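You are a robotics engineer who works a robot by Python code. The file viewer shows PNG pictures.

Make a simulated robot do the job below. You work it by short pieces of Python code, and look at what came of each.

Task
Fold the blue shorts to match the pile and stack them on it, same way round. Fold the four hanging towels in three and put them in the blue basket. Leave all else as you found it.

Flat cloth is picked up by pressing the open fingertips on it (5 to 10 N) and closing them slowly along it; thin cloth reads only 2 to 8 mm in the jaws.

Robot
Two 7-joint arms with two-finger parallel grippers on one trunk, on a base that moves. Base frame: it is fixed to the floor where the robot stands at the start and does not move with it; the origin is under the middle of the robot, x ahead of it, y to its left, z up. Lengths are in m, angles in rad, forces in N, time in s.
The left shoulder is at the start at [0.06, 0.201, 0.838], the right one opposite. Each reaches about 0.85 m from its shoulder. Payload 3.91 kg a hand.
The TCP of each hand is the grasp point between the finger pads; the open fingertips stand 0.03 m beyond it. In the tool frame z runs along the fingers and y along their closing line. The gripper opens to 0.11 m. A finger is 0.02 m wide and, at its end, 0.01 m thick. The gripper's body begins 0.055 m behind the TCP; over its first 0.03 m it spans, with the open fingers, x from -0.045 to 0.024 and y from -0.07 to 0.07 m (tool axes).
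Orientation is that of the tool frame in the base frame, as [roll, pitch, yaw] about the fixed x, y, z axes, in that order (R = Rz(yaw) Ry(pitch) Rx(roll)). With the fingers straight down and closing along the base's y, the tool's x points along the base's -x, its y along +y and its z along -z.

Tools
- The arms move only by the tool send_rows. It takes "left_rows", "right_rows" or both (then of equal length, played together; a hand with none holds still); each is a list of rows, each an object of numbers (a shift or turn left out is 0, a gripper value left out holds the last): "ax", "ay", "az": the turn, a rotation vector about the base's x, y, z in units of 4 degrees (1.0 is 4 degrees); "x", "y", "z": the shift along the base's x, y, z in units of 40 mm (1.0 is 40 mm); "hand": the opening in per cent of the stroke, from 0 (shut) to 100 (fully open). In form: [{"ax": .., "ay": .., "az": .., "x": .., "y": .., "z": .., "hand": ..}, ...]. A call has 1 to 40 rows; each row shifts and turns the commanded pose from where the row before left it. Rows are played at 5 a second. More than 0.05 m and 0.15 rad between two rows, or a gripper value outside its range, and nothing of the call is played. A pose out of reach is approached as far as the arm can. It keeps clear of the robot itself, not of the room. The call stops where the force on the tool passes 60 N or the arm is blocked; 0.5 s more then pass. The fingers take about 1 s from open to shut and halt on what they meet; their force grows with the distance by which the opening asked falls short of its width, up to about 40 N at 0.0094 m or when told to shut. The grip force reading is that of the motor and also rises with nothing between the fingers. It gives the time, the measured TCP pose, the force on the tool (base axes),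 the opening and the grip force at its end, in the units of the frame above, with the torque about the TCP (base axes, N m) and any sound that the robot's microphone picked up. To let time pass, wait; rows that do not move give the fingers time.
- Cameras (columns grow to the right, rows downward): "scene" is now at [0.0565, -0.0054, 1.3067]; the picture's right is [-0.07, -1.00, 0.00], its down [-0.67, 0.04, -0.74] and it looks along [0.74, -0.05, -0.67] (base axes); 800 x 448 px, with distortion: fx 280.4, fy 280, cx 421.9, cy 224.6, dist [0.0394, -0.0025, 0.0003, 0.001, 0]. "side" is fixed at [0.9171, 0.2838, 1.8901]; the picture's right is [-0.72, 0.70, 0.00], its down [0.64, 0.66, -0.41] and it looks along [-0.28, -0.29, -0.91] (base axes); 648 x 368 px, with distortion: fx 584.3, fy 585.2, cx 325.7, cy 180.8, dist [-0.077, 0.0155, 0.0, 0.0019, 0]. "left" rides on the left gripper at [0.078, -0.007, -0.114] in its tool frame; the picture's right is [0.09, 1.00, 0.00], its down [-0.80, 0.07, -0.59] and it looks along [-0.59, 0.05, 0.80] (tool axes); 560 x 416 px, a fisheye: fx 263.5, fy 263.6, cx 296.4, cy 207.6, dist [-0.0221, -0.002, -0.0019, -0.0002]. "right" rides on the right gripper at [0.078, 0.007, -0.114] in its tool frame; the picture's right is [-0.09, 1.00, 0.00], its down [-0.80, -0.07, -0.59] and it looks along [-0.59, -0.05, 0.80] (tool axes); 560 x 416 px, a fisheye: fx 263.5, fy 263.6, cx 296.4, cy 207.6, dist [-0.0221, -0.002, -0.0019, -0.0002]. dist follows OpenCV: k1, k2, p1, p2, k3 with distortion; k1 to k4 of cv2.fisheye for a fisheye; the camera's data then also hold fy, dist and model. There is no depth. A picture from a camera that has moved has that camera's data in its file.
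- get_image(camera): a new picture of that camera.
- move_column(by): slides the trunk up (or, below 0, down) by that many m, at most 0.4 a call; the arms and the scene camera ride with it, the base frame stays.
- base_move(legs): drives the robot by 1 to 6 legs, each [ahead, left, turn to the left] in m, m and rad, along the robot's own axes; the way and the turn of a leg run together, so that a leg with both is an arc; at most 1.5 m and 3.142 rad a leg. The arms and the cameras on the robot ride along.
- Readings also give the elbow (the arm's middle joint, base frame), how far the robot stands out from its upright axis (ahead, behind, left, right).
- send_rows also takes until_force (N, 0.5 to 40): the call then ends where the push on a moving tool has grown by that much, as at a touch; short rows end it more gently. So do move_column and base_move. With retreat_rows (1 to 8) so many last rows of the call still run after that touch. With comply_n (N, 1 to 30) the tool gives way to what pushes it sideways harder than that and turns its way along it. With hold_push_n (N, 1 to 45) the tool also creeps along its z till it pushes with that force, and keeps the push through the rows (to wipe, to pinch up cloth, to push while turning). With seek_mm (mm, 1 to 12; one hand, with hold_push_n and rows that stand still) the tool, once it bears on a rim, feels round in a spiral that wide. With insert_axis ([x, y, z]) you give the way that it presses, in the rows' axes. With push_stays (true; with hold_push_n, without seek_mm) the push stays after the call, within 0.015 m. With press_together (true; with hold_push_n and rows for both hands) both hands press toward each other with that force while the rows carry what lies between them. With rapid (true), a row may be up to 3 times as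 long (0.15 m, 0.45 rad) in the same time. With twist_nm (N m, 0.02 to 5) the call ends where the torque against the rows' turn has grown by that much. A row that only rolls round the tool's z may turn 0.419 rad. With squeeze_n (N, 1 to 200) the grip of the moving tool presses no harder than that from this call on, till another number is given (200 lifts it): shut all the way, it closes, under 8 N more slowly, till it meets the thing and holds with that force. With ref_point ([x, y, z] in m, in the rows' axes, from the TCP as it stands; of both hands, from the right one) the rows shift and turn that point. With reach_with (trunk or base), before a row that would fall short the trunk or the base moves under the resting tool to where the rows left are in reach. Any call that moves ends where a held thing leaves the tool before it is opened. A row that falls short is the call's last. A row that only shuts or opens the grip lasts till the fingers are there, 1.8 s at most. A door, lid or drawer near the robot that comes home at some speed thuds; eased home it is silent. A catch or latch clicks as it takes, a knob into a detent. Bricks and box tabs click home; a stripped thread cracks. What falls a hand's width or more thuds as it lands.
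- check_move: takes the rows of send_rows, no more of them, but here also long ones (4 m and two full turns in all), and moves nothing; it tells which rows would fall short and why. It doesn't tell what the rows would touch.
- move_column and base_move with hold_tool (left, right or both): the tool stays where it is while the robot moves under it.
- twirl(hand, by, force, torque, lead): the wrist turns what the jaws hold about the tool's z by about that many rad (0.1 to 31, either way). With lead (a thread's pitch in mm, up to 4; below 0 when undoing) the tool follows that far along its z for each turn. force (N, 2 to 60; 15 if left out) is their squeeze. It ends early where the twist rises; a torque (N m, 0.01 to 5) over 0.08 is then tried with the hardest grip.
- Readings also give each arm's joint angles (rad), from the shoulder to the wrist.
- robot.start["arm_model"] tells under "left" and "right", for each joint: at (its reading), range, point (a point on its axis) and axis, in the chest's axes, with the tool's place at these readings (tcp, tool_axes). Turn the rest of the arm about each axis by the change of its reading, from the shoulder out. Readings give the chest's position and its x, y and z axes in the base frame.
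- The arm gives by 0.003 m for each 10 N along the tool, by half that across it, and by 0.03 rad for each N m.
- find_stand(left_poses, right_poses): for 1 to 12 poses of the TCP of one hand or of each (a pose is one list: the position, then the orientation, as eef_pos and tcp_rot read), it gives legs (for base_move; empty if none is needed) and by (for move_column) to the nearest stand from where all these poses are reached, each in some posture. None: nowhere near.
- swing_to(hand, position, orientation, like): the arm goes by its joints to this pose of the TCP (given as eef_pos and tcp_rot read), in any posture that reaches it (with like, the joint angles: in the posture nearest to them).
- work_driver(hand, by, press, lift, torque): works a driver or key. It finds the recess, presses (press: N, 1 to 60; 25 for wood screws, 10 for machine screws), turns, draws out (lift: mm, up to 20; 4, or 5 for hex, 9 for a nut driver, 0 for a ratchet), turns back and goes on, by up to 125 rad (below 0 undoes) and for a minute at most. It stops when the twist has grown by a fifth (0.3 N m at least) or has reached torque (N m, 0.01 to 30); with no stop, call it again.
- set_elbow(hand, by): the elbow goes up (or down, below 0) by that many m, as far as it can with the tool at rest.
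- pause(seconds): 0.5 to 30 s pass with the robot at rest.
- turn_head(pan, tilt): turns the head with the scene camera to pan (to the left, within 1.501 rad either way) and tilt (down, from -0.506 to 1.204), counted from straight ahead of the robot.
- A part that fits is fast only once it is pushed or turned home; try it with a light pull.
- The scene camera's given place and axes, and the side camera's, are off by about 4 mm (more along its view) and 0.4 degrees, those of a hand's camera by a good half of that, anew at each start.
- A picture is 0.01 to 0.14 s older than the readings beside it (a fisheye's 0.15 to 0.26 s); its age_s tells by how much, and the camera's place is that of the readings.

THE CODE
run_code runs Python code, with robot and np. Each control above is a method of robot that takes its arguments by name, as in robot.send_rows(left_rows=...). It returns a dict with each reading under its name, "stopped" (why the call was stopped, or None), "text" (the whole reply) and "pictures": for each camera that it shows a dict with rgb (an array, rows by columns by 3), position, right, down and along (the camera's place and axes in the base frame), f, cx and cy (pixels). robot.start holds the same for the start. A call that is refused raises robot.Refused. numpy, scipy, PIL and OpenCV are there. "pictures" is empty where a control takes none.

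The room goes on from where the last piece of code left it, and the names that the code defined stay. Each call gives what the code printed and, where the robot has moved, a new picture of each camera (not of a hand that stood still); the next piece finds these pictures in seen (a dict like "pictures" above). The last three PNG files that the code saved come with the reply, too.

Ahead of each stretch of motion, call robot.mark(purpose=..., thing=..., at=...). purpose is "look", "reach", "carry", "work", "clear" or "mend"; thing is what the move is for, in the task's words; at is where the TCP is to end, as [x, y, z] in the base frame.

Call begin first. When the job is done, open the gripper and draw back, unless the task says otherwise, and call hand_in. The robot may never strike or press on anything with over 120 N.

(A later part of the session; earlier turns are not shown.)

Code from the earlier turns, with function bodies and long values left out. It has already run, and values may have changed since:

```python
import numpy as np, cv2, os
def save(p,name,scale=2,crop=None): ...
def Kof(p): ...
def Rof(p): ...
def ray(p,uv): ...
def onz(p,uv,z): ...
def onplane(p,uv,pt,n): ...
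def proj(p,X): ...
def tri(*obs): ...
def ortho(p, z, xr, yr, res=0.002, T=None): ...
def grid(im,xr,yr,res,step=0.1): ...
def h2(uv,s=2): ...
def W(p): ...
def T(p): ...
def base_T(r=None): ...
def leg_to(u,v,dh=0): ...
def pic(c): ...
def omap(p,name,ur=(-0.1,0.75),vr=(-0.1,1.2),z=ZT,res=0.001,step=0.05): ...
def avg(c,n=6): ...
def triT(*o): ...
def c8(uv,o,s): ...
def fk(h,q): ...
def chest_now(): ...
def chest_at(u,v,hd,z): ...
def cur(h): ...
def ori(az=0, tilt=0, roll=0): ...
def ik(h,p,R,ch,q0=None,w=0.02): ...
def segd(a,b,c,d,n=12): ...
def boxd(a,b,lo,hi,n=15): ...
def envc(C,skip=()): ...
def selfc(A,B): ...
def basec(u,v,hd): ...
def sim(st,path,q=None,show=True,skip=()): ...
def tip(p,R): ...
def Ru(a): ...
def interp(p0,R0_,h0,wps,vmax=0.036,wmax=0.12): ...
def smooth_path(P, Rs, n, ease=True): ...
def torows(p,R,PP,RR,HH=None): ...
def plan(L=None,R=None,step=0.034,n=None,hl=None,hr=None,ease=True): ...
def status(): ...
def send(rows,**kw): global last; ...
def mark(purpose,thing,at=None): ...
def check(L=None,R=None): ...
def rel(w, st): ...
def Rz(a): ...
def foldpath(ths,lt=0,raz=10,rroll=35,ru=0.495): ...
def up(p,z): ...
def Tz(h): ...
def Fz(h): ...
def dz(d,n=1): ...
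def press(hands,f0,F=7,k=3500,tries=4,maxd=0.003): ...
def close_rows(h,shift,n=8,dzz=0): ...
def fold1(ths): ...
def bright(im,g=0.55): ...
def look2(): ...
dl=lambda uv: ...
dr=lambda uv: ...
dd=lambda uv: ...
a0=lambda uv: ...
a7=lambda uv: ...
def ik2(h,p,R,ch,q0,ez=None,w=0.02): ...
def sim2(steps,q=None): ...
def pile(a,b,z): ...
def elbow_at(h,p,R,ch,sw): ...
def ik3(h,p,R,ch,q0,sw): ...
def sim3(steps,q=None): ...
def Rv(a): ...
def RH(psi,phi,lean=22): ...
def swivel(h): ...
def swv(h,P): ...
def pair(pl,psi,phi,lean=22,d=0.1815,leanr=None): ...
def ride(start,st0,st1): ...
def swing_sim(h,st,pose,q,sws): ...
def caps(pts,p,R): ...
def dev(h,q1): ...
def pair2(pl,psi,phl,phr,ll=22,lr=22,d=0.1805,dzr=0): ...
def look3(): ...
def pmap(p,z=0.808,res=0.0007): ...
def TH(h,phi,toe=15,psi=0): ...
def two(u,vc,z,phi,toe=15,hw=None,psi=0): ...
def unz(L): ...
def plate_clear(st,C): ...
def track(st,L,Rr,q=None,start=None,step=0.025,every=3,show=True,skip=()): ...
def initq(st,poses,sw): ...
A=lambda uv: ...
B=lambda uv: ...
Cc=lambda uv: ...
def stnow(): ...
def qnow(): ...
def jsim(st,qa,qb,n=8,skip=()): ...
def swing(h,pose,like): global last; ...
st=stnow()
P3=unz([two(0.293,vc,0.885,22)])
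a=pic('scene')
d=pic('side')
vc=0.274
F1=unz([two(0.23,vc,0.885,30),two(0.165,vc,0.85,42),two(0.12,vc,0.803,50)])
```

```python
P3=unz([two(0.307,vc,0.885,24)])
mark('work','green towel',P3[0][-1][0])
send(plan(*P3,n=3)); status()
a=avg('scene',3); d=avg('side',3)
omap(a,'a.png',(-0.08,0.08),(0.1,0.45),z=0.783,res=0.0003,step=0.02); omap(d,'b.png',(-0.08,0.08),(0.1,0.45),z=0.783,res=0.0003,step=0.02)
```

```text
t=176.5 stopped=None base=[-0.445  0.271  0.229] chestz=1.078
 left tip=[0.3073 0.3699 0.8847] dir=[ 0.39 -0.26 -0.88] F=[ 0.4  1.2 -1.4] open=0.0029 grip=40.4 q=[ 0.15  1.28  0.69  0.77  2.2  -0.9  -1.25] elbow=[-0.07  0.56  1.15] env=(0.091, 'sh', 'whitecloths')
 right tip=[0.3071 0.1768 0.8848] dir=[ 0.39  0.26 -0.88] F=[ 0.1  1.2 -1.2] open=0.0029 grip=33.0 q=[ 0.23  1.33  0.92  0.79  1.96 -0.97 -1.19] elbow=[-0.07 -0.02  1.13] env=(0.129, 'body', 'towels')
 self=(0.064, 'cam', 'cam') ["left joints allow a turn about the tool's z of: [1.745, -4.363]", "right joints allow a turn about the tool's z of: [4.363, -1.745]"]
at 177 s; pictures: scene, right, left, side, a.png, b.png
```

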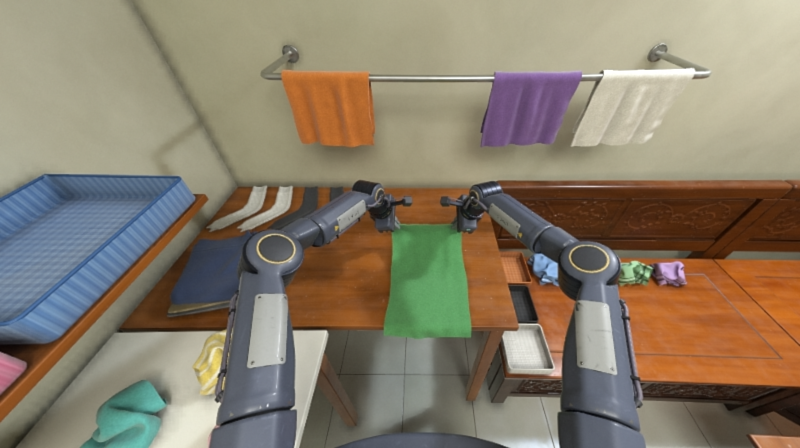

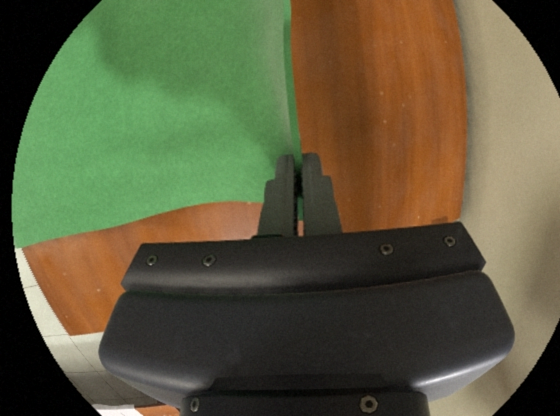

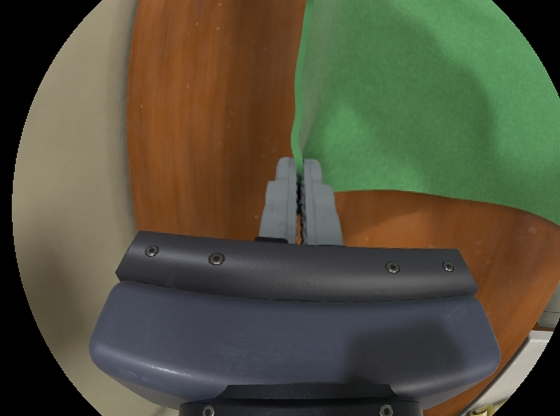

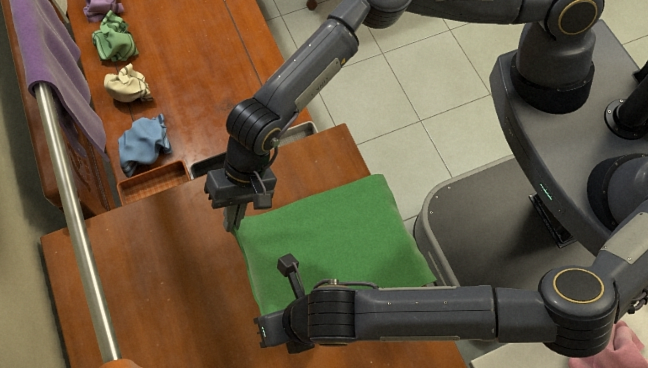

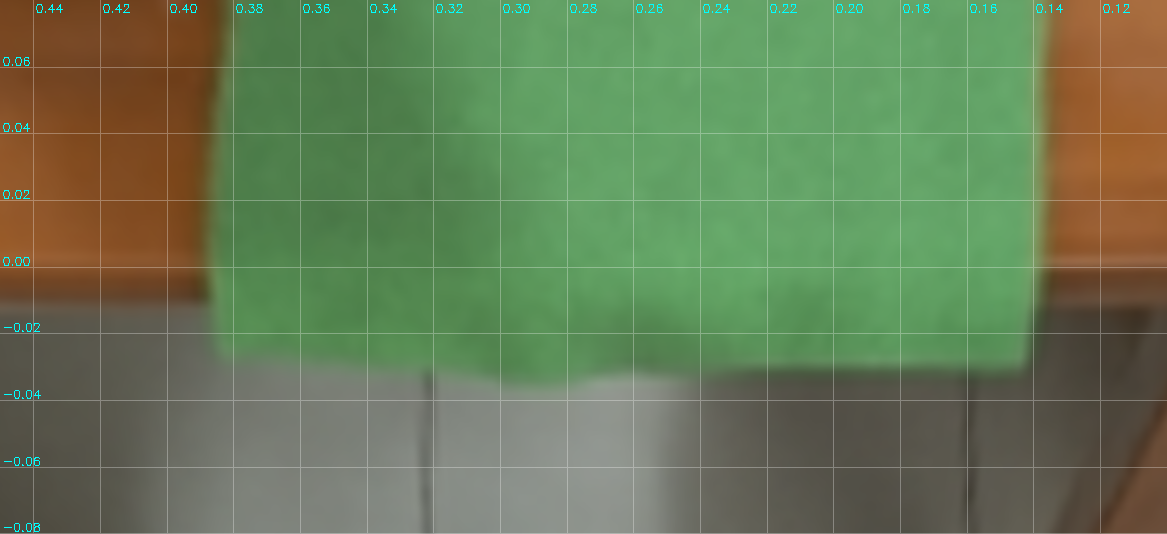

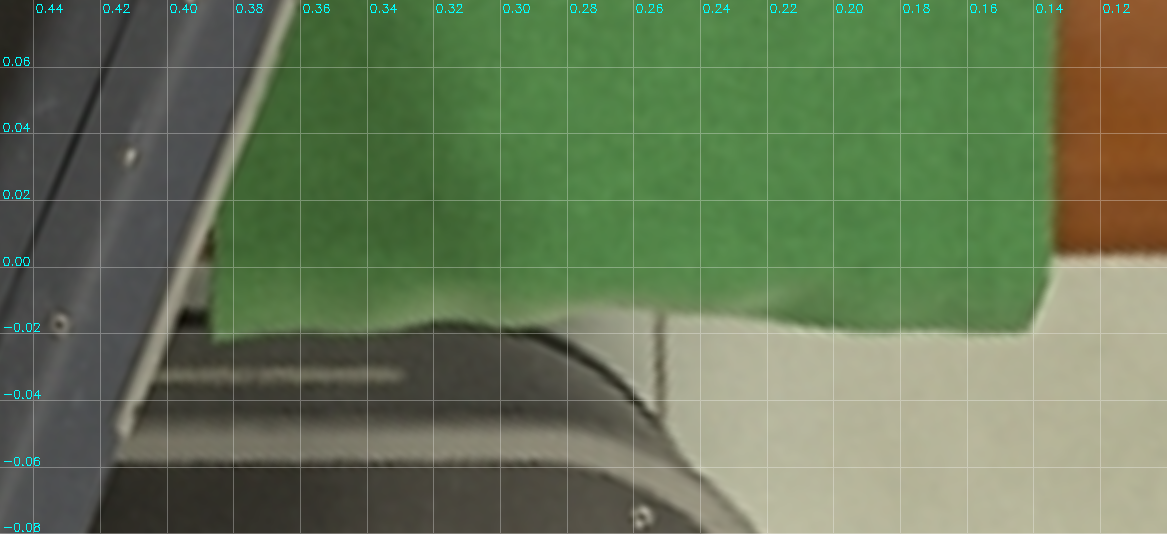

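```python
vc=0.273
F1=unz([two(0.244,vc,0.885,32),two(0.179,vc,0.85,42),two(0.134,vc,0.803,50)])
for toe,ph in ((15,55),(20,55)):
    print('---',toe,ph)
    q,s=track(st,*F1,show=False)
    H1=unz([two(0.09,vc,0.81,50),two(0.02,vc,0.828,50,toe=toe),two(-0.024,vc,0.812,ph-3,toe=toe),two(-0.016,vc,0.794,ph,toe=toe),two(0.011,vc,0.7745,ph,toe=toe),two(-0.006,vc,0.784,ph,toe=toe)])
    q,s=track(st,*H1,q,s,every=4)
    F2=unz([two(-0.07,vc,0.80,35,toe=toe),two(-0.135,vc,0.825,12,toe=toe),two(-0.10,vc,0.875,0,toe=toe),two(-0.01,vc,0.875,-18,toe=toe),two(0.07,vc,0.808,-36,toe=toe)])
    q,s=track(st,*F2,q,s,every=3)
    check(F1[0]+H1[0]+F2[0],F1[1]+H1[1]+F2[1])
```

```text
--- 15 55
   WORST env (0.082, 'up', 'shelf', 'left') self (0.063, 'cam', 'cam') plate 0.186 err 0.000 joint margin 0.69
l e0.000 q[ 0.7  1.2  0.8  2.2  0.3 -0.9  0.4] sw67 elz1.11 (0.065, 'up', 'shelf') | r e0.000 q[ 0.8  1.4  0.9  2.2  0.3 -1.   0.2] sw77 elz1.07 (0.326, 'cam', 'whitecloths') | (0.063, 'cam', 'cam')
l e0.000 q[ 0.8  1.3  0.7  2.4  0.1 -1.2  0.4] sw71 elz1.08 (0.052, 'up', 'shelf') | r e0.000 q[ 0.9  1.4  0.8  2.4  0.1 -1.2  0.3] sw82 elz1.04 (0.326, 'cam', 'whitecloths') | (0.063, 'cam', 'cam')
l e0.000 q[ 0.8  1.4  0.6  2.3 -0.1 -1.2  0.5] sw73 elz1.04 (0.062, 'fore', 'whitecloths') | r e0.000 q[ 0.9  1.5  0.7  2.3 -0.1 -1.2  0.3] sw83 elz1.00 (0.32, 'cam', 'whitecloths') | (0.063, 'cam', 'cam')
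   WORST env (0.052, 'up', 'shelf', 'left') self (0.063, 'cam', 'cam') plate 0.022 err 0.000 joint margin 0.23
l e0.000 q[ 0.8  1.4  0.6  2.4 -0.  -1.2  0.5] sw72 elz1.06 (0.058, 'up', 'shelf') | r e0.000 q[ 0.9  1.5  0.7  2.4  0.  -1.2  0.3] sw83 elz1.01 (0.321, 'cam', 'whitecloths') | (0.063, 'cam', 'cam')
l e0.000 q[ 0.7  1.2  0.7  2.5  0.4 -1.1  0.5] sw69 elz1.11 (0.056, 'up', 'shelf') | r e0.000 q[ 0.8  1.4  0.8  2.5  0.4 -1.2  0.3] sw80 elz1.06 (0.328, 'cam', 'whitecloths') | (0.063, 'cam', 'cam')
l e0.000 q[ 0.7  1.1  0.8  2.5  0.7 -1.   0.4] sw64 elz1.16 (0.073, 'up', 'baskets') | r e0.000 q[ 0.8  1.3  0.9  2.5  0.8 -1.1  0.3] sw77 elz1.10 (0.335, 'cam', 'whitecloths') | (0.063, 'cam', 'cam')
l e0.000 q[ 0.6  0.9  0.9  2.5  1.3 -0.8  0.2] sw59 elz1.22 (0.086, 'up', 'baskets') | r e0.000 q[ 0.8  1.1  1.1  2.5  1.3 -1.   0.1] sw75 elz1.14 (0.345, 'cam', 'whitecloths') | (0.063, 'cam', 'cam')
l e0.000 q[ 0.7  0.9  1.1  2.2  1.9 -1.  -0.4] sw65 elz1.21 (0.074, 'up', 'baskets') | r e0.000 q[ 0.8  1.1  1.3  2.2  1.8 -1.2 -0.3] sw78 elz1.15 (0.367, 'cam', 'whitecloths') | (0.063, 'cam', 'cam')
l e0.000 q[ 0.6  1.1  1.1  1.8  2.2 -1.3 -0.6] sw71 elz1.17 (0.089, 'up', 'baskets') | r e0.000 q[ 0.7  1.2  1.2  1.8  2.  -1.4 -0.5] sw83 elz1.12 (0.343, 'fore', 'towels') | (0.063, 'cam', 'cam')
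l e0.000 q[ 0.5  1.3  1.   1.3  2.3 -1.5 -0.8] sw75 elz1.13 (0.095, 'sh', 'whitecloths') | r e0.000 q[ 0.5  1.4  1.2  1.3  2.1 -1.6 -0.7] sw85 elz1.09 (0.247, 'fore', 'towels') | (0.063, 'cam', 'cam')
l e0.000 q[ 0.3  1.5  1.   0.8  2.3 -1.8 -1. ] sw76 elz1.06 (0.095, 'sh', 'whitecloths') | r e0.000 q[ 0.3  1.6  1.1  0.8  2.1 -1.8 -1. ] sw86 elz1.04 (0.192, 'fore', 'towels') | (0.063, 'cam', 'cam')
   WORST env (0.055, 'up', 'shelf', 'left') self (0.063, 'cam', 'cam') plate 0.027 err 0.000 joint margin 0.13
every row is in reach
--- 20 55
   WORST env (0.082, 'up', 'shelf', 'left') self (0.063, 'cam', 'cam') plate 0.186 err 0.000 joint margin 0.69
l e0.000 q[ 0.7  1.2  0.8  2.1  0.2 -0.9  0.4] sw67 elz1.11 (0.06, 'up', 'shelf') | r e0.000 q[ 0.8  1.4  0.9  2.2  0.3 -0.9  0.2] sw77 elz1.07 (0.33, 'cam', 'whitecloths') | (0.07, 'cam', 'cam')
l e0.000 q[ 0.9  1.3  0.7  2.4  0.  -1.   0.4] sw71 elz1.08 (0.03, 'up', 'shelf') | r e0.000 q[ 1.   1.4  0.8  2.4  0.1 -1.1  0.2] sw82 elz1.04 (0.34, 'cam', 'whitecloths') | (0.091, 'cam', 'cam')
l e0.000 q[ 0.9  1.4  0.6  2.3 -0.2 -1.   0.4] sw74 elz1.04 (0.045, 'up', 'shelf') | r e0.000 q[ 1.   1.5  0.7  2.3 -0.2 -1.   0.2] sw84 elz1.00 (0.334, 'cam', 'whitecloths') | (0.091, 'cam', 'cam')
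   WORST env (0.03, 'up', 'shelf', 'left') self (0.063, 'cam', 'cam') plate 0.034 err 0.000 joint margin 0.23
l e0.000 q[ 0.9  1.4  0.6  2.4 -0.1 -1.   0.4] sw73 elz1.05 (0.037, 'up', 'shelf') | r e0.000 q[ 1.   1.5  0.7  2.4 -0.  -1.   0.2] sw83 elz1.01 (0.335, 'cam', 'whitecloths') | (0.091, 'cam', 'cam')
l e0.000 q[ 0.8  1.2  0.7  2.5  0.3 -0.9  0.4] sw67 elz1.11 (0.037, 'up', 'shelf') | r e0.000 q[ 0.9  1.3  0.8  2.5  0.3 -1.   0.2] sw78 elz1.06 (0.342, 'cam', 'whitecloths') | (0.091, 'cam', 'cam')
l e0.000 q[ 0.7  1.   0.7  2.5  0.6 -0.8  0.4] sw60 elz1.17 (0.06, 'up', 'baskets') | r e0.000 q[ 0.9  1.2  0.9  2.5  0.7 -0.9  0.2] sw72 elz1.12 (0.35, 'cam', 'whitecloths') | (0.091, 'cam', 'cam')
l e0.000 q[ 0.6  0.8  0.7  2.5  1.2 -0.5  0.2] sw50 elz1.25 (0.095, 'sh', 'whitecloths') | r e0.000 q[ 0.8  1.   1.   2.5  1.2 -0.8  0.1] sw67 elz1.17 (0.359, 'cam', 'whitecloths') | (0.091, 'cam', 'cam')
l e0.000 q[ 0.7  0.8  1.   2.2  2.1 -0.8 -0.5] sw60 elz1.23 (0.078, 'up', 'baskets') | r e0.000 q[ 0.8  1.   1.2  2.2  1.9 -1.  -0.4] sw72 elz1.18 (0.373, 'sh', 'whitecloths') | (0.091, 'cam', 'cam')
l e0.000 q[ 0.6  1.   1.   1.8  2.3 -1.1 -0.7] sw68 elz1.18 (0.082, 'up', 'baskets') | r e0.000 q[ 0.7  1.2  1.2  1.8  2.1 -1.3 -0.6] sw78 elz1.14 (0.345, 'fore', 'towels') | (0.091, 'cam', 'cam')
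l e0.000 q[ 0.5  1.2  1.   1.4  2.4 -1.4 -0.9] sw71 elz1.13 (0.095, 'sh', 'whitecloths') | r e0.000 q[ 0.5  1.3  1.1  1.4  2.2 -1.5 -0.8] sw81 elz1.10 (0.251, 'fore', 'towels') | (0.091, 'cam', 'cam')
l e0.000 q[ 0.3  1.5  0.9  0.8  2.4 -1.7 -1. ] sw73 elz1.07 (0.095, 'sh', 'whitecloths') | r e0.000 q[ 0.4  1.5  1.   0.8  2.2 -1.7 -1. ] sw82 elz1.05 (0.197, 'fore', 'towels') | (0.091, 'cam', 'cam')
   WORST env (0.033, 'up', 'shelf', 'left') self (0.091, 'cam', 'cam') plate 0.039 err 0.000 joint margin 0.13
every row is in reach
at 177 s; pictures: scene, side
```

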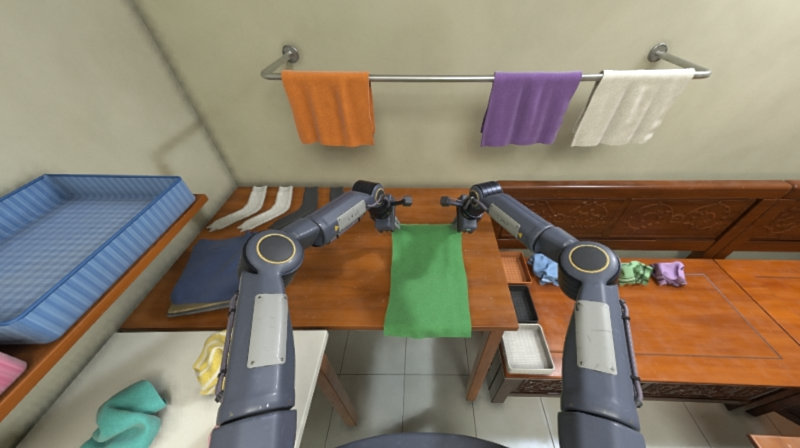

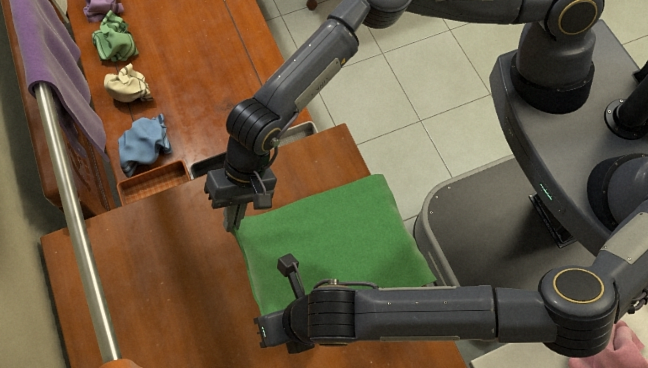

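```python
mark('work','green towel',F1[0][-1][0])
send(plan(*F1,step=0.022)); status()
a=pic('scene'); d=pic('side')
omap(a,'a.png',(-0.08,0.3),(0.08,0.48),z=0.786,res=0.0005); omap(d,'b.png',(-0.08,0.3),(0.08,0.48),z=0.786,res=0.0005)
```

```text
t=179.9 stopped=None base=[-0.445  0.271  0.229] chestz=1.079
 left tip=[0.1339 0.3693 0.8036] dir=[ 0.74 -0.26 -0.62] F=[ 2.   1.1 -2.2] open=0.0029 grip=39.7 q=[ 0.55  1.23  0.68  1.92  0.3  -0.74  0.43] elbow=[-0.12  0.67  1.13] env=(0.092, 'sh', 'whitecloths')
 right tip=[0.1339 0.1764 0.8026] dir=[ 0.74  0.26 -0.62] F=[ 0.1  1.4 -1.5] open=0.0029 grip=32.9 q=[ 0.66  1.29  0.79  1.93  0.34 -0.77  0.26] elbow=[-0.13 -0.14  1.1 ] env=(0.327, 'cam', 'whitecloths')
 self=(0.063, 'cam', 'cam') ["left joints allow a turn about the tool's z of: [6.283, -3.665]", "right joints allow a turn about the tool's z of: [3.665, -6.283]"]
at 180 s; pictures: scene, right, left, side, a.png, b.png
```

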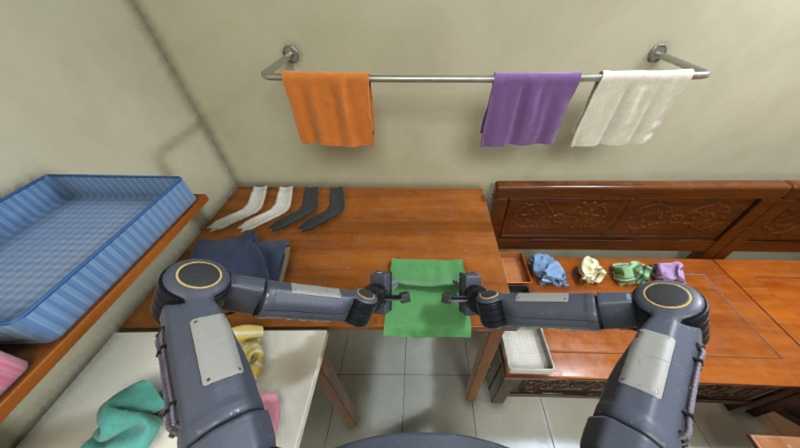

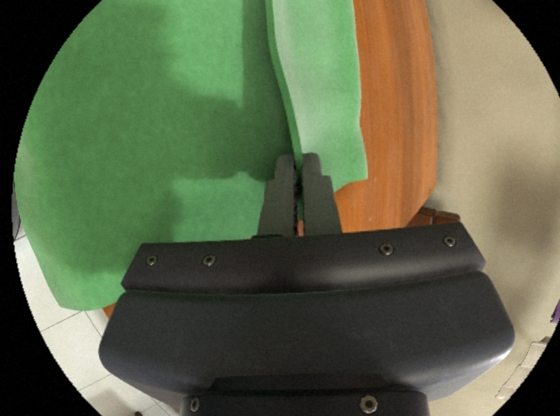

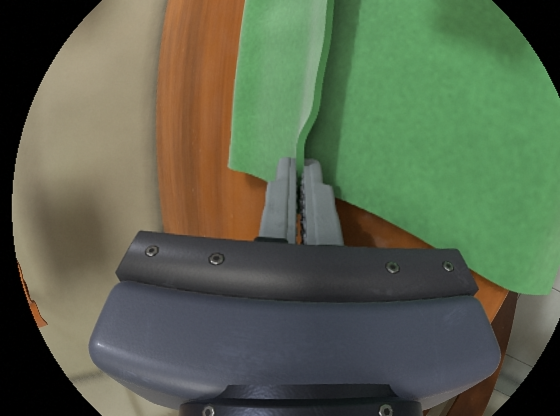

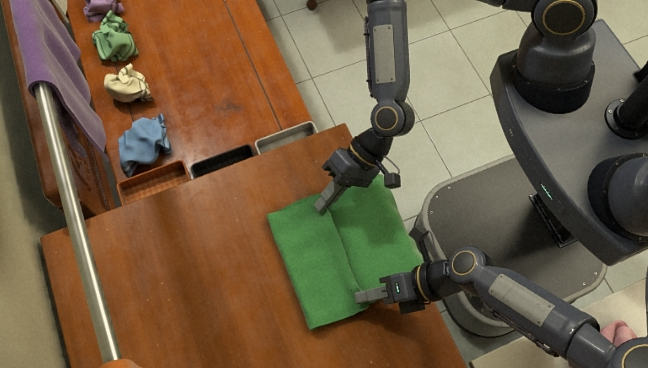

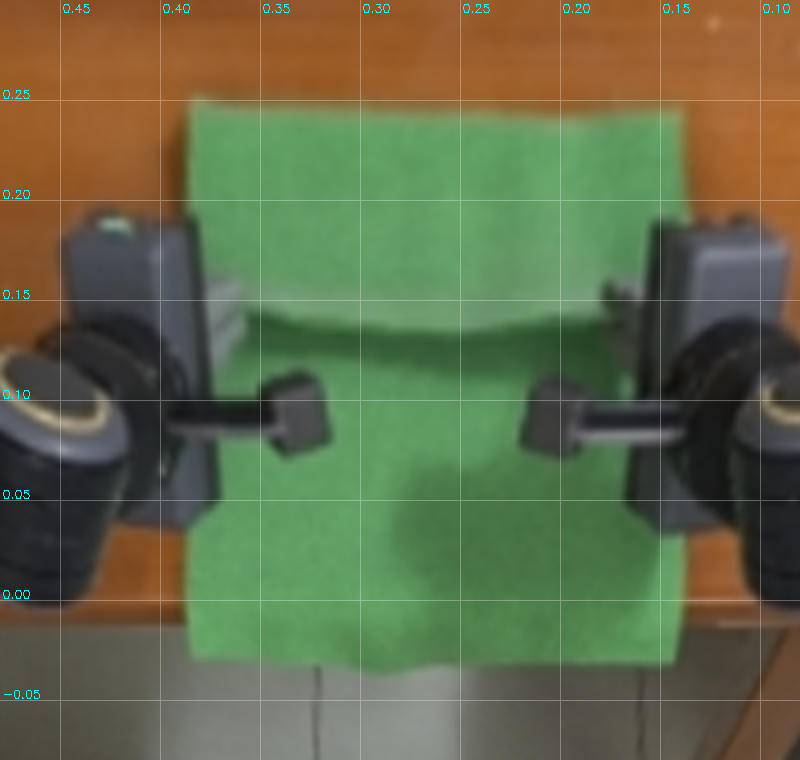

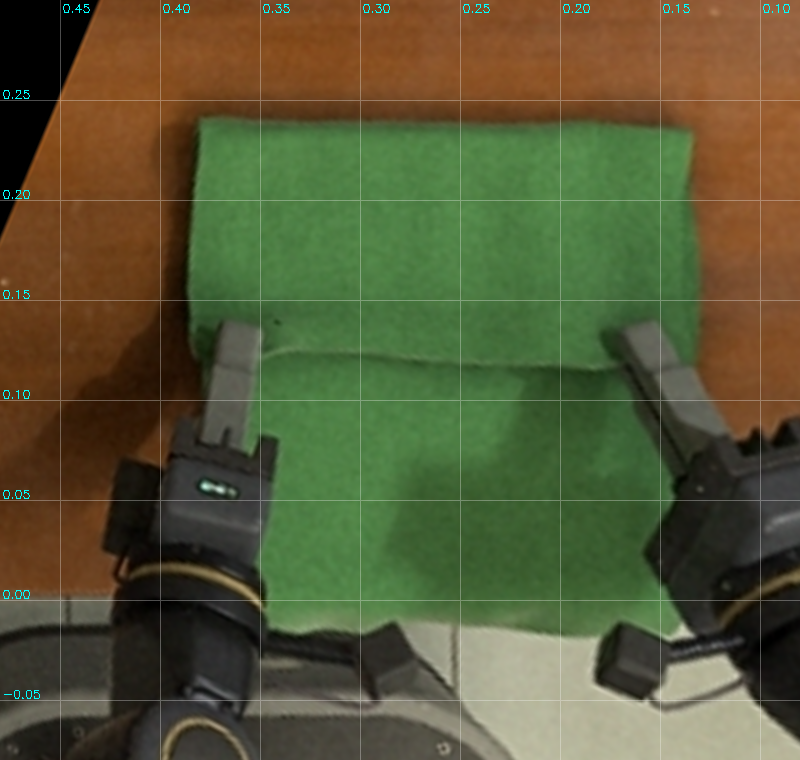

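```python
def sethand(rows,vals):
    for k,v in rows.items():
        n=len(v); x=np.interp(np.arange(1,n+1)/n,[a for a,b in vals],[b for a,b in vals])
        for r,hh in zip(v,x): r['hand']=float(hh)
    return rows
def pre_rows(rows,hands):
    return {k:[dict(hand=float(x)) for x in hands]+v for k,v in rows.items()}
H1=unz([two(0.095,vc,0.81,50),two(0.02,vc,0.828,51),two(-0.024,vc,0.812,54),two(-0.018,vc,0.796,55)])
mark('reach','green towel',H1[0][-1][0])
rows=pre_rows(sethand(plan(*H1,step=0.02),[(0,14),(0.3,14),(0.75,50),(1,50)]),[14,14])
send(rows); status()
a=pic('scene'); d=pic('side')
omap(a,'a.png',(-0.08,0.3),(0.08,0.48),z=0.786,res=0.0005); omap(d,'b.png',(-0.08,0.3),(0.08,0.48),z=0.786,res=0.0005)
```

```text
t=183.6 stopped=None base=[-0.445  0.271  0.229] chestz=1.079
 left tip=[-0.0179  0.3705  0.7959] dir=[ 0.79 -0.26 -0.56] F=[ 1.9  1.2 -2.3] open=0.0551 grip=0.1 q=[ 0.71  1.38  0.55  2.38 -0.11 -1.26  0.54] elbow=[-0.14  0.7   1.07] env=(0.065, 'up', 'shelf')
 right tip=[-0.0186  0.1767  0.7964] dir=[ 0.79  0.26 -0.56] F=[ 0.1  1.7 -1.9] open=0.0547 grip=0.0 q=[ 0.83  1.44  0.63  2.39 -0.11 -1.25  0.4 ] elbow=[-0.16 -0.17  1.04] env=(0.32, 'cam', 'whitecloths')
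 self=(0.063, 'cam', 'cam') ["left joints allow a turn about the tool's z of: [5.411, -1.571]", "right joints allow a turn about the tool's z of: [1.222, -5.76]"]
at 184 s; pictures: scene, right, left, side, a.png, b.png
```

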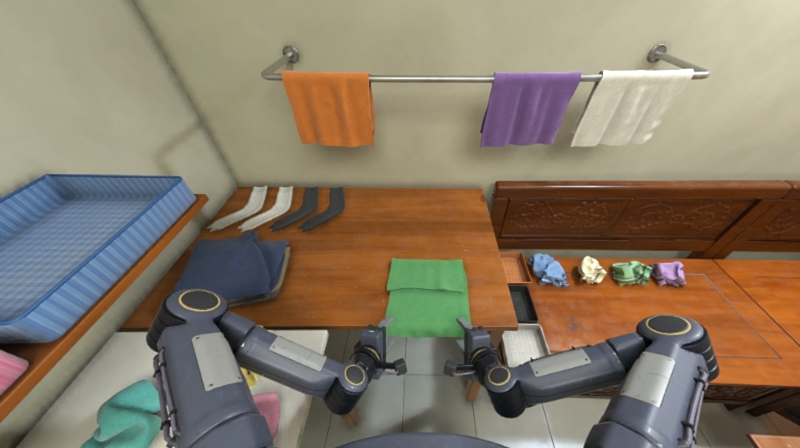

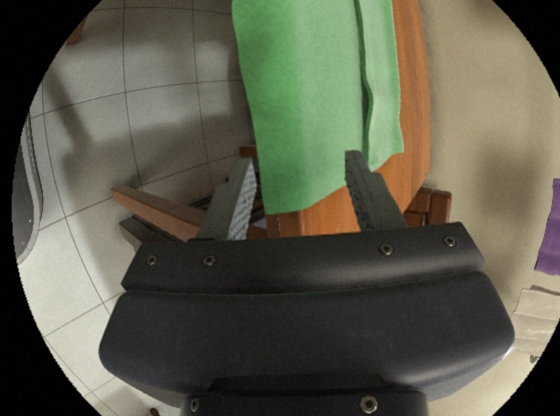

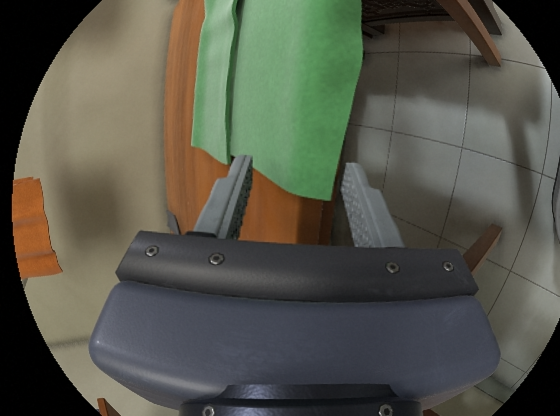

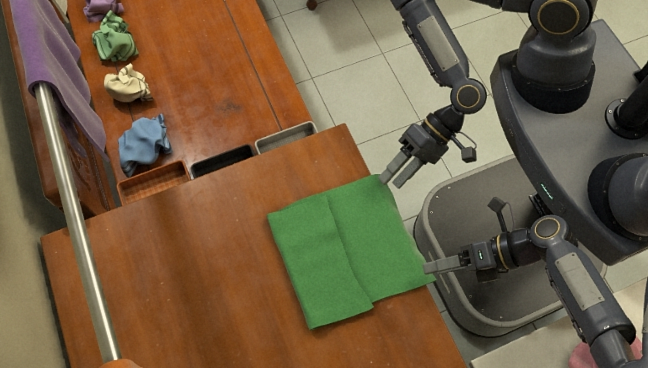

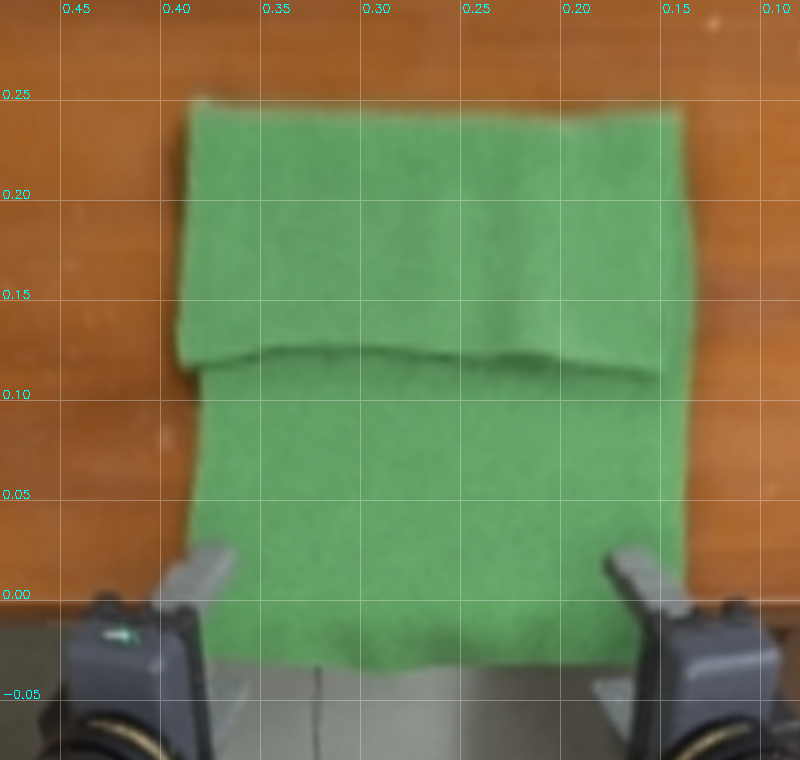

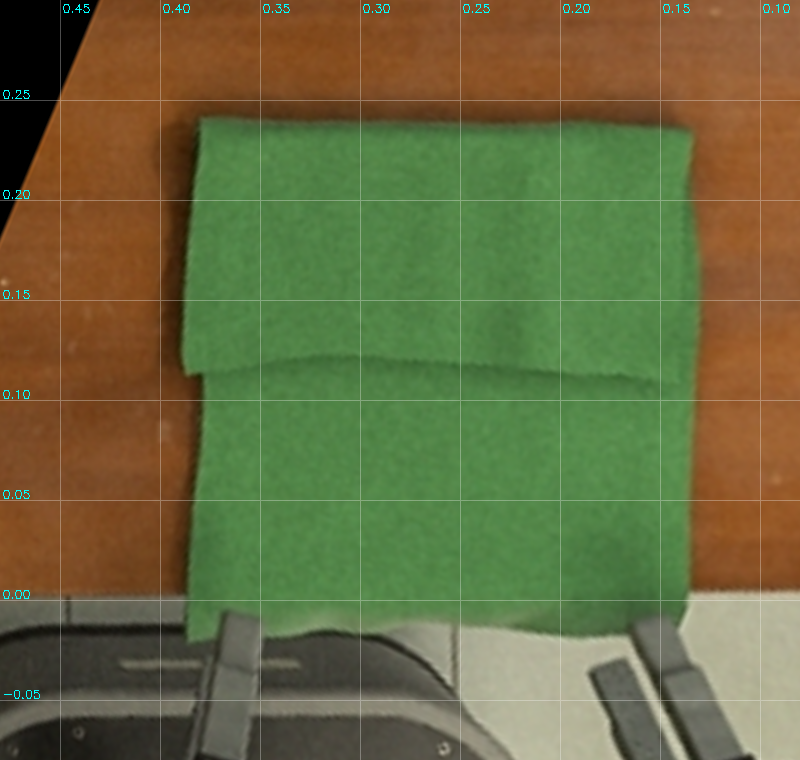

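```python
G1=unz([two(-0.012,vc,0.786,55),two(0.009,vc,0.772,55)])
mark('reach','green towel',two(-0.005,vc,0.784,55)[0][0])
send(plan(*G1,step=0.014))
l1=pic('left'); r1=pic('right')
G2=unz([two(-0.005,vc,0.784,55)])
rows=sethand(plan(*G2,n=6,ease=False),[(0,50),(1,0)])
rows={k:v+[dict(hand=0.0)] for k,v in rows.items()}
send(rows); status()
save(np.hstack([l1['rgb'][60:260,200:400],r1['rgb'][60:260,200:400]]),'a.png',3)
```

```text
t=187.0 stopped=None base=[-0.445  0.271  0.229] chestz=1.079
 left tip=[-0.0051  0.3697  0.7845] dir=[ 0.79 -0.26 -0.55] F=[ 2.3  0.9 -0.9] open=0.0040 grip=8.5 q=[ 0.7   1.39  0.54  2.32 -0.13 -1.23  0.55] elbow=[-0.14  0.7   1.06] env=(0.068, 'fore', 'whitecloths')
 right tip=[-0.0056  0.1768  0.7847] dir=[ 0.79  0.26 -0.55] F=[ 0.5  1.5 -1.4] open=0.0079 grip=37.1 q=[ 0.82  1.45  0.62  2.33 -0.12 -1.21  0.41] elbow=[-0.16 -0.17  1.03] env=(0.319, 'cam', 'whitecloths')
 self=(0.063, 'cam', 'cam') ["left joints allow a turn about the tool's z of: [5.411, -1.92]", "right joints allow a turn about the tool's z of: [1.571, -5.76]"]
at 187 s; pictures: scene, right, left, side, a.png
```

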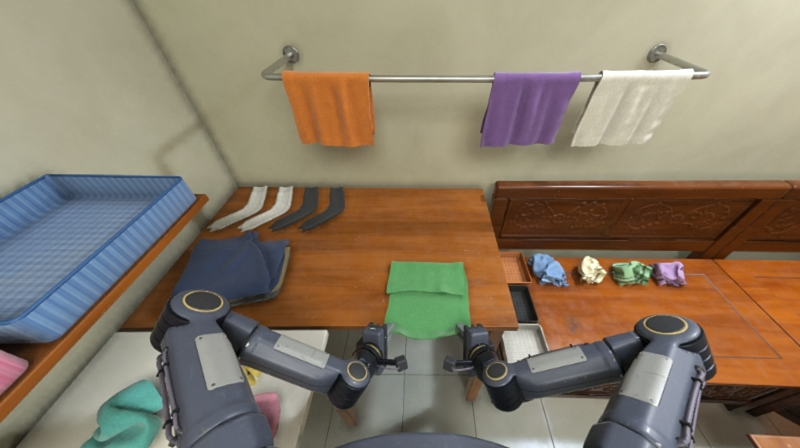

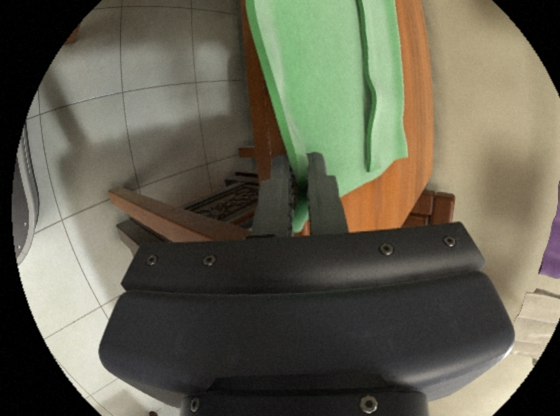

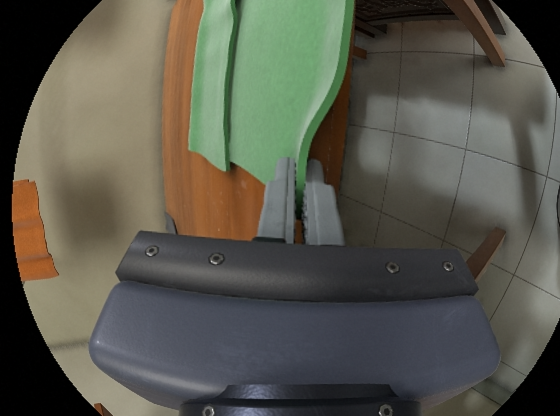

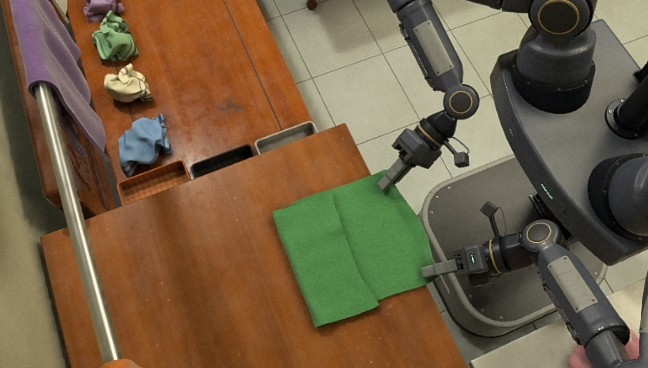

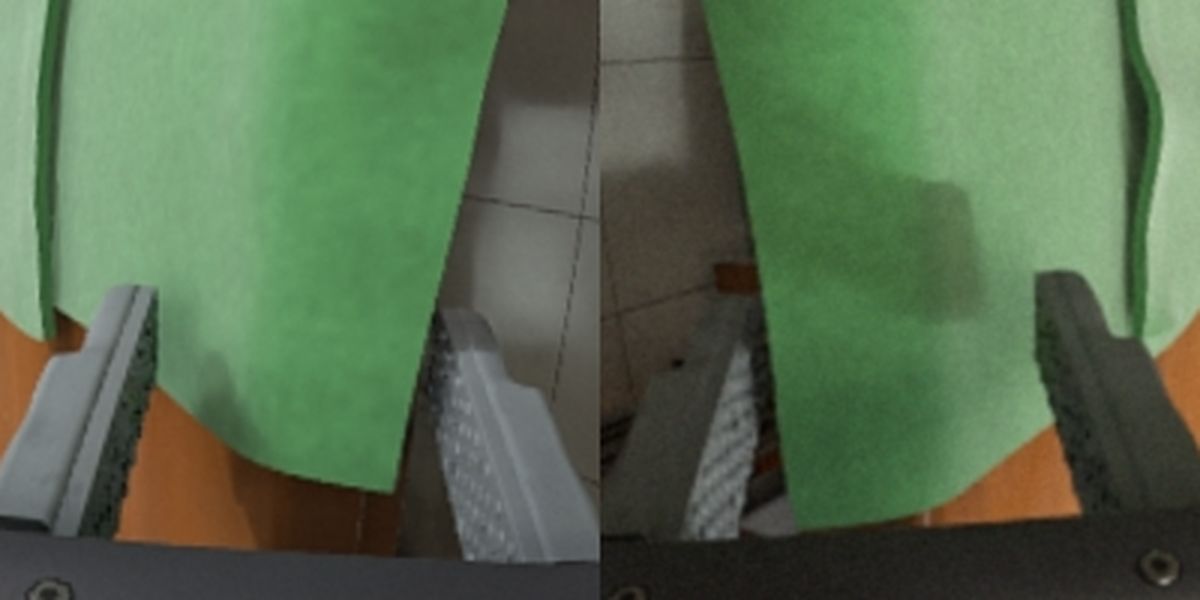

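```python
l=avg('left',4); r=avg('right',4); a=avg('scene',3); d=avg('side',4)
save(np.hstack([bright(l['rgb'][100:250,240:370],0.6),bright(r['rgb'][100:250,240:370],0.6)]),'a.png',6)
omap(d,'b.png',(-0.08,0.3),(0.08,0.48),z=0.786,res=0.0005)
omap(a,'c.png',(-0.08,0.3),(0.08,0.48),z=0.786,res=0.0005)
```

```text
at 187 s; pictures: a.png, b.png, c.png
```

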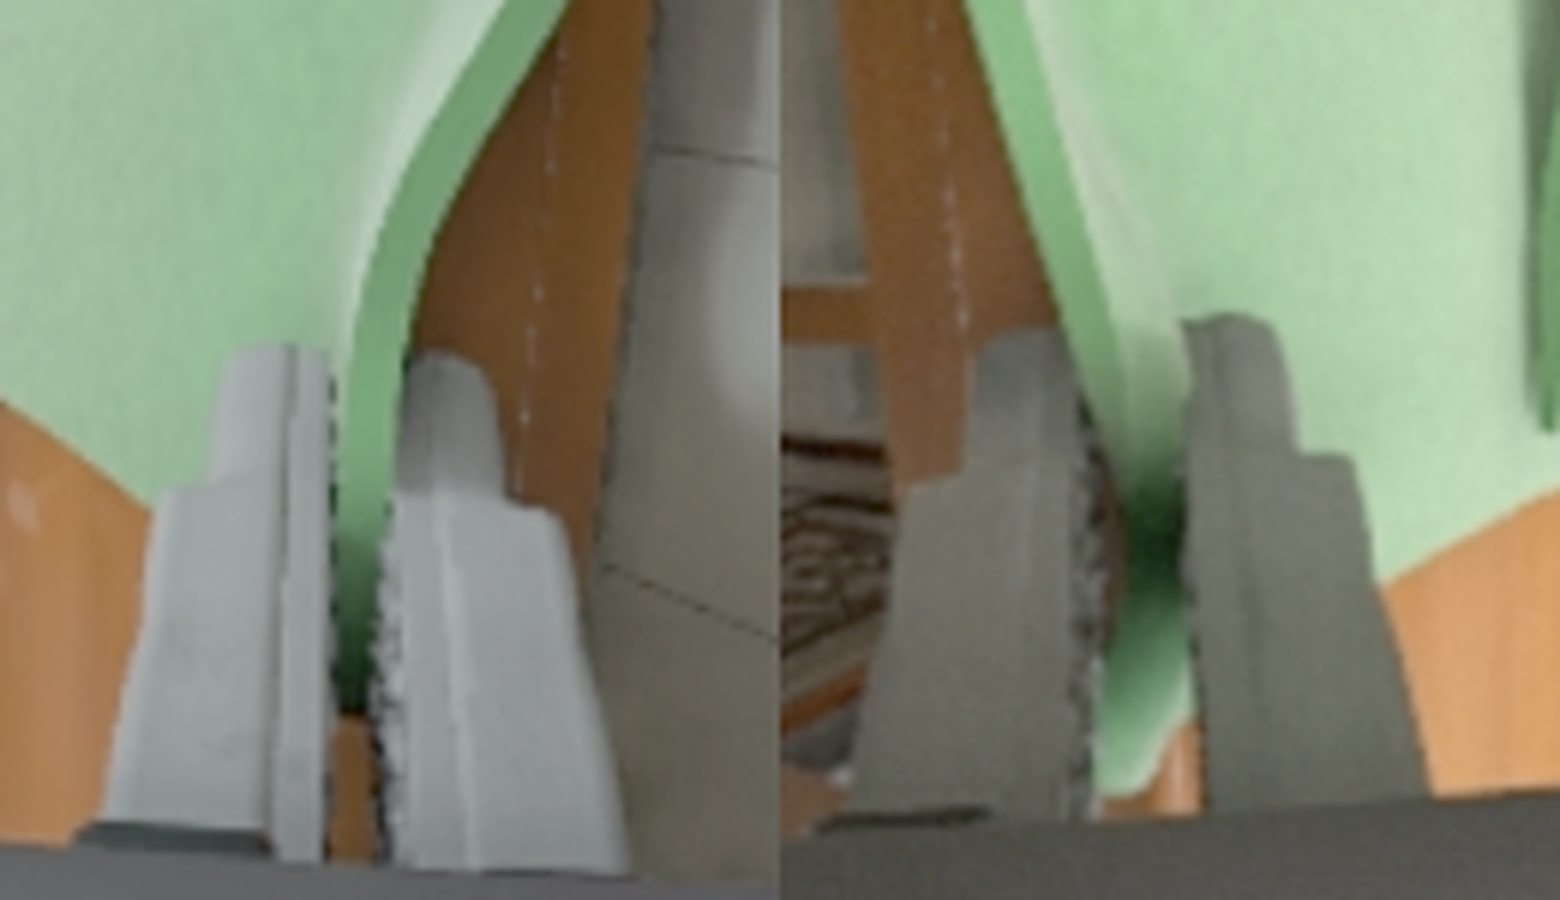

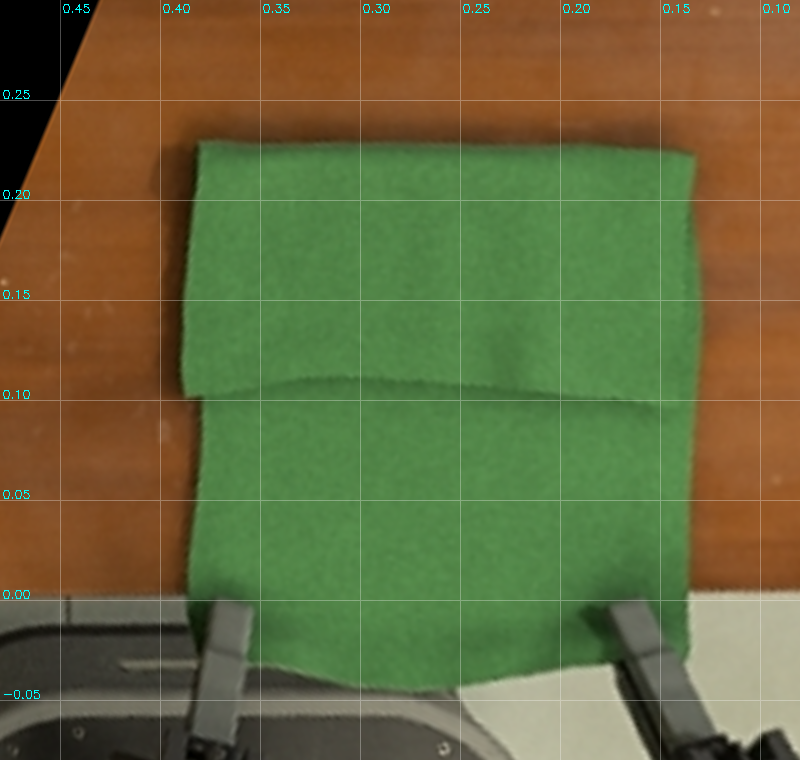

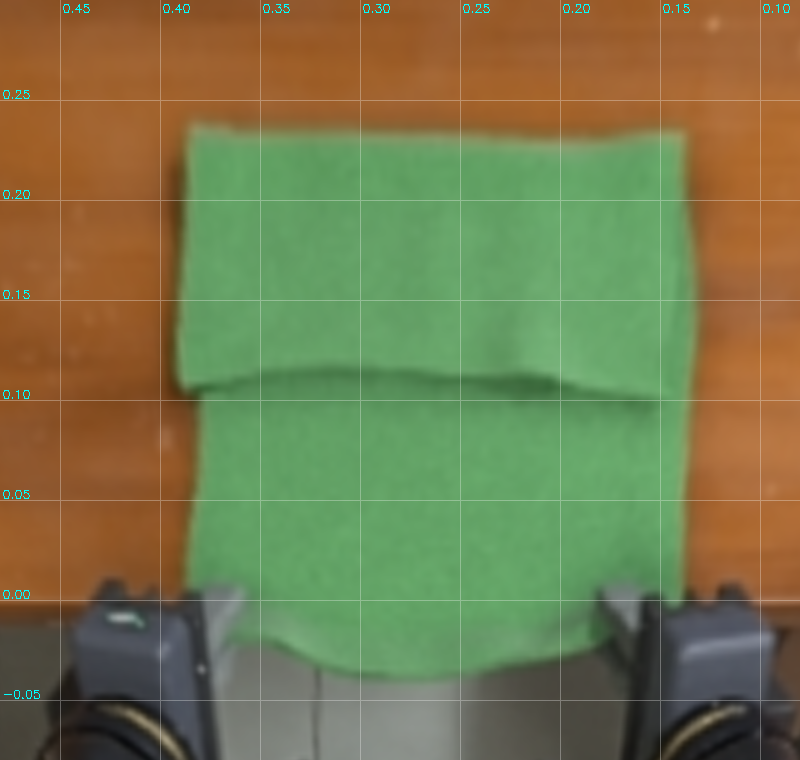

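```python
D1=unz([two(-0.06,vc,0.792,42),two(-0.12,vc,0.80,22)])
q,s=track(st,*D1,every=9); check(*D1)
mark('work','green towel',D1[0][-1][0])
send(plan(*D1,step=0.02)); status()
a=pic('scene'); d=pic('side')
omap(a,'a.png',(-0.16,0.2),(0.08,0.48),z=0.786,res=0.0005); omap(d,'b.png',(-0.16,0.2),(0.08,0.48),z=0.786,res=0.0005)
```

```text
l e0.000 q[ 0.6  1.1  0.7  2.5  0.7 -0.9  0.5] sw59 elz1.18 (0.088, 'up', 'baskets') | r e0.000 q[ 0.7  1.2  0.8  2.5  0.8 -1.   0.4] sw70 elz1.13 (0.334, 'cam', 'whitecloths') | (0.063, 'cam', 'cam')
   WORST env (0.066, 'up', 'shelf', 'left') self (0.063, 'cam', 'cam') plate 0.017 err 0.000 joint margin 0.12
every row is in reach
t=189.4 stopped=None base=[-0.445  0.271  0.229] chestz=1.079
 left tip=[-0.1199  0.3688  0.7999] dir=[ 0.36 -0.26 -0.9 ] F=[ 0.6  1.5 -1.2] open=0.0040 grip=7.5 q=[ 0.6   1.08  0.73  2.52  0.74 -0.93  0.49] elbow=[-0.14  0.69  1.17] env=(0.085, 'up', 'baskets')
 right tip=[-0.1193  0.1766  0.8002] dir=[ 0.36  0.26 -0.89] F=[ 0.4  0.7 -1. ] open=0.0032 grip=18.6 q=[ 0.73  1.15  0.82  2.53  0.76 -1.    0.37] elbow=[-0.16 -0.17  1.14] env=(0.334, 'cam', 'whitecloths')
 self=(0.062, 'cam', 'cam') ["left joints allow a turn about the tool's z of: [1.047, -3.316]", "right joints allow a turn about the tool's z of: [3.316, -1.047]"]
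at 189 s; pictures: scene, right, left, side, a.png, b.png
```

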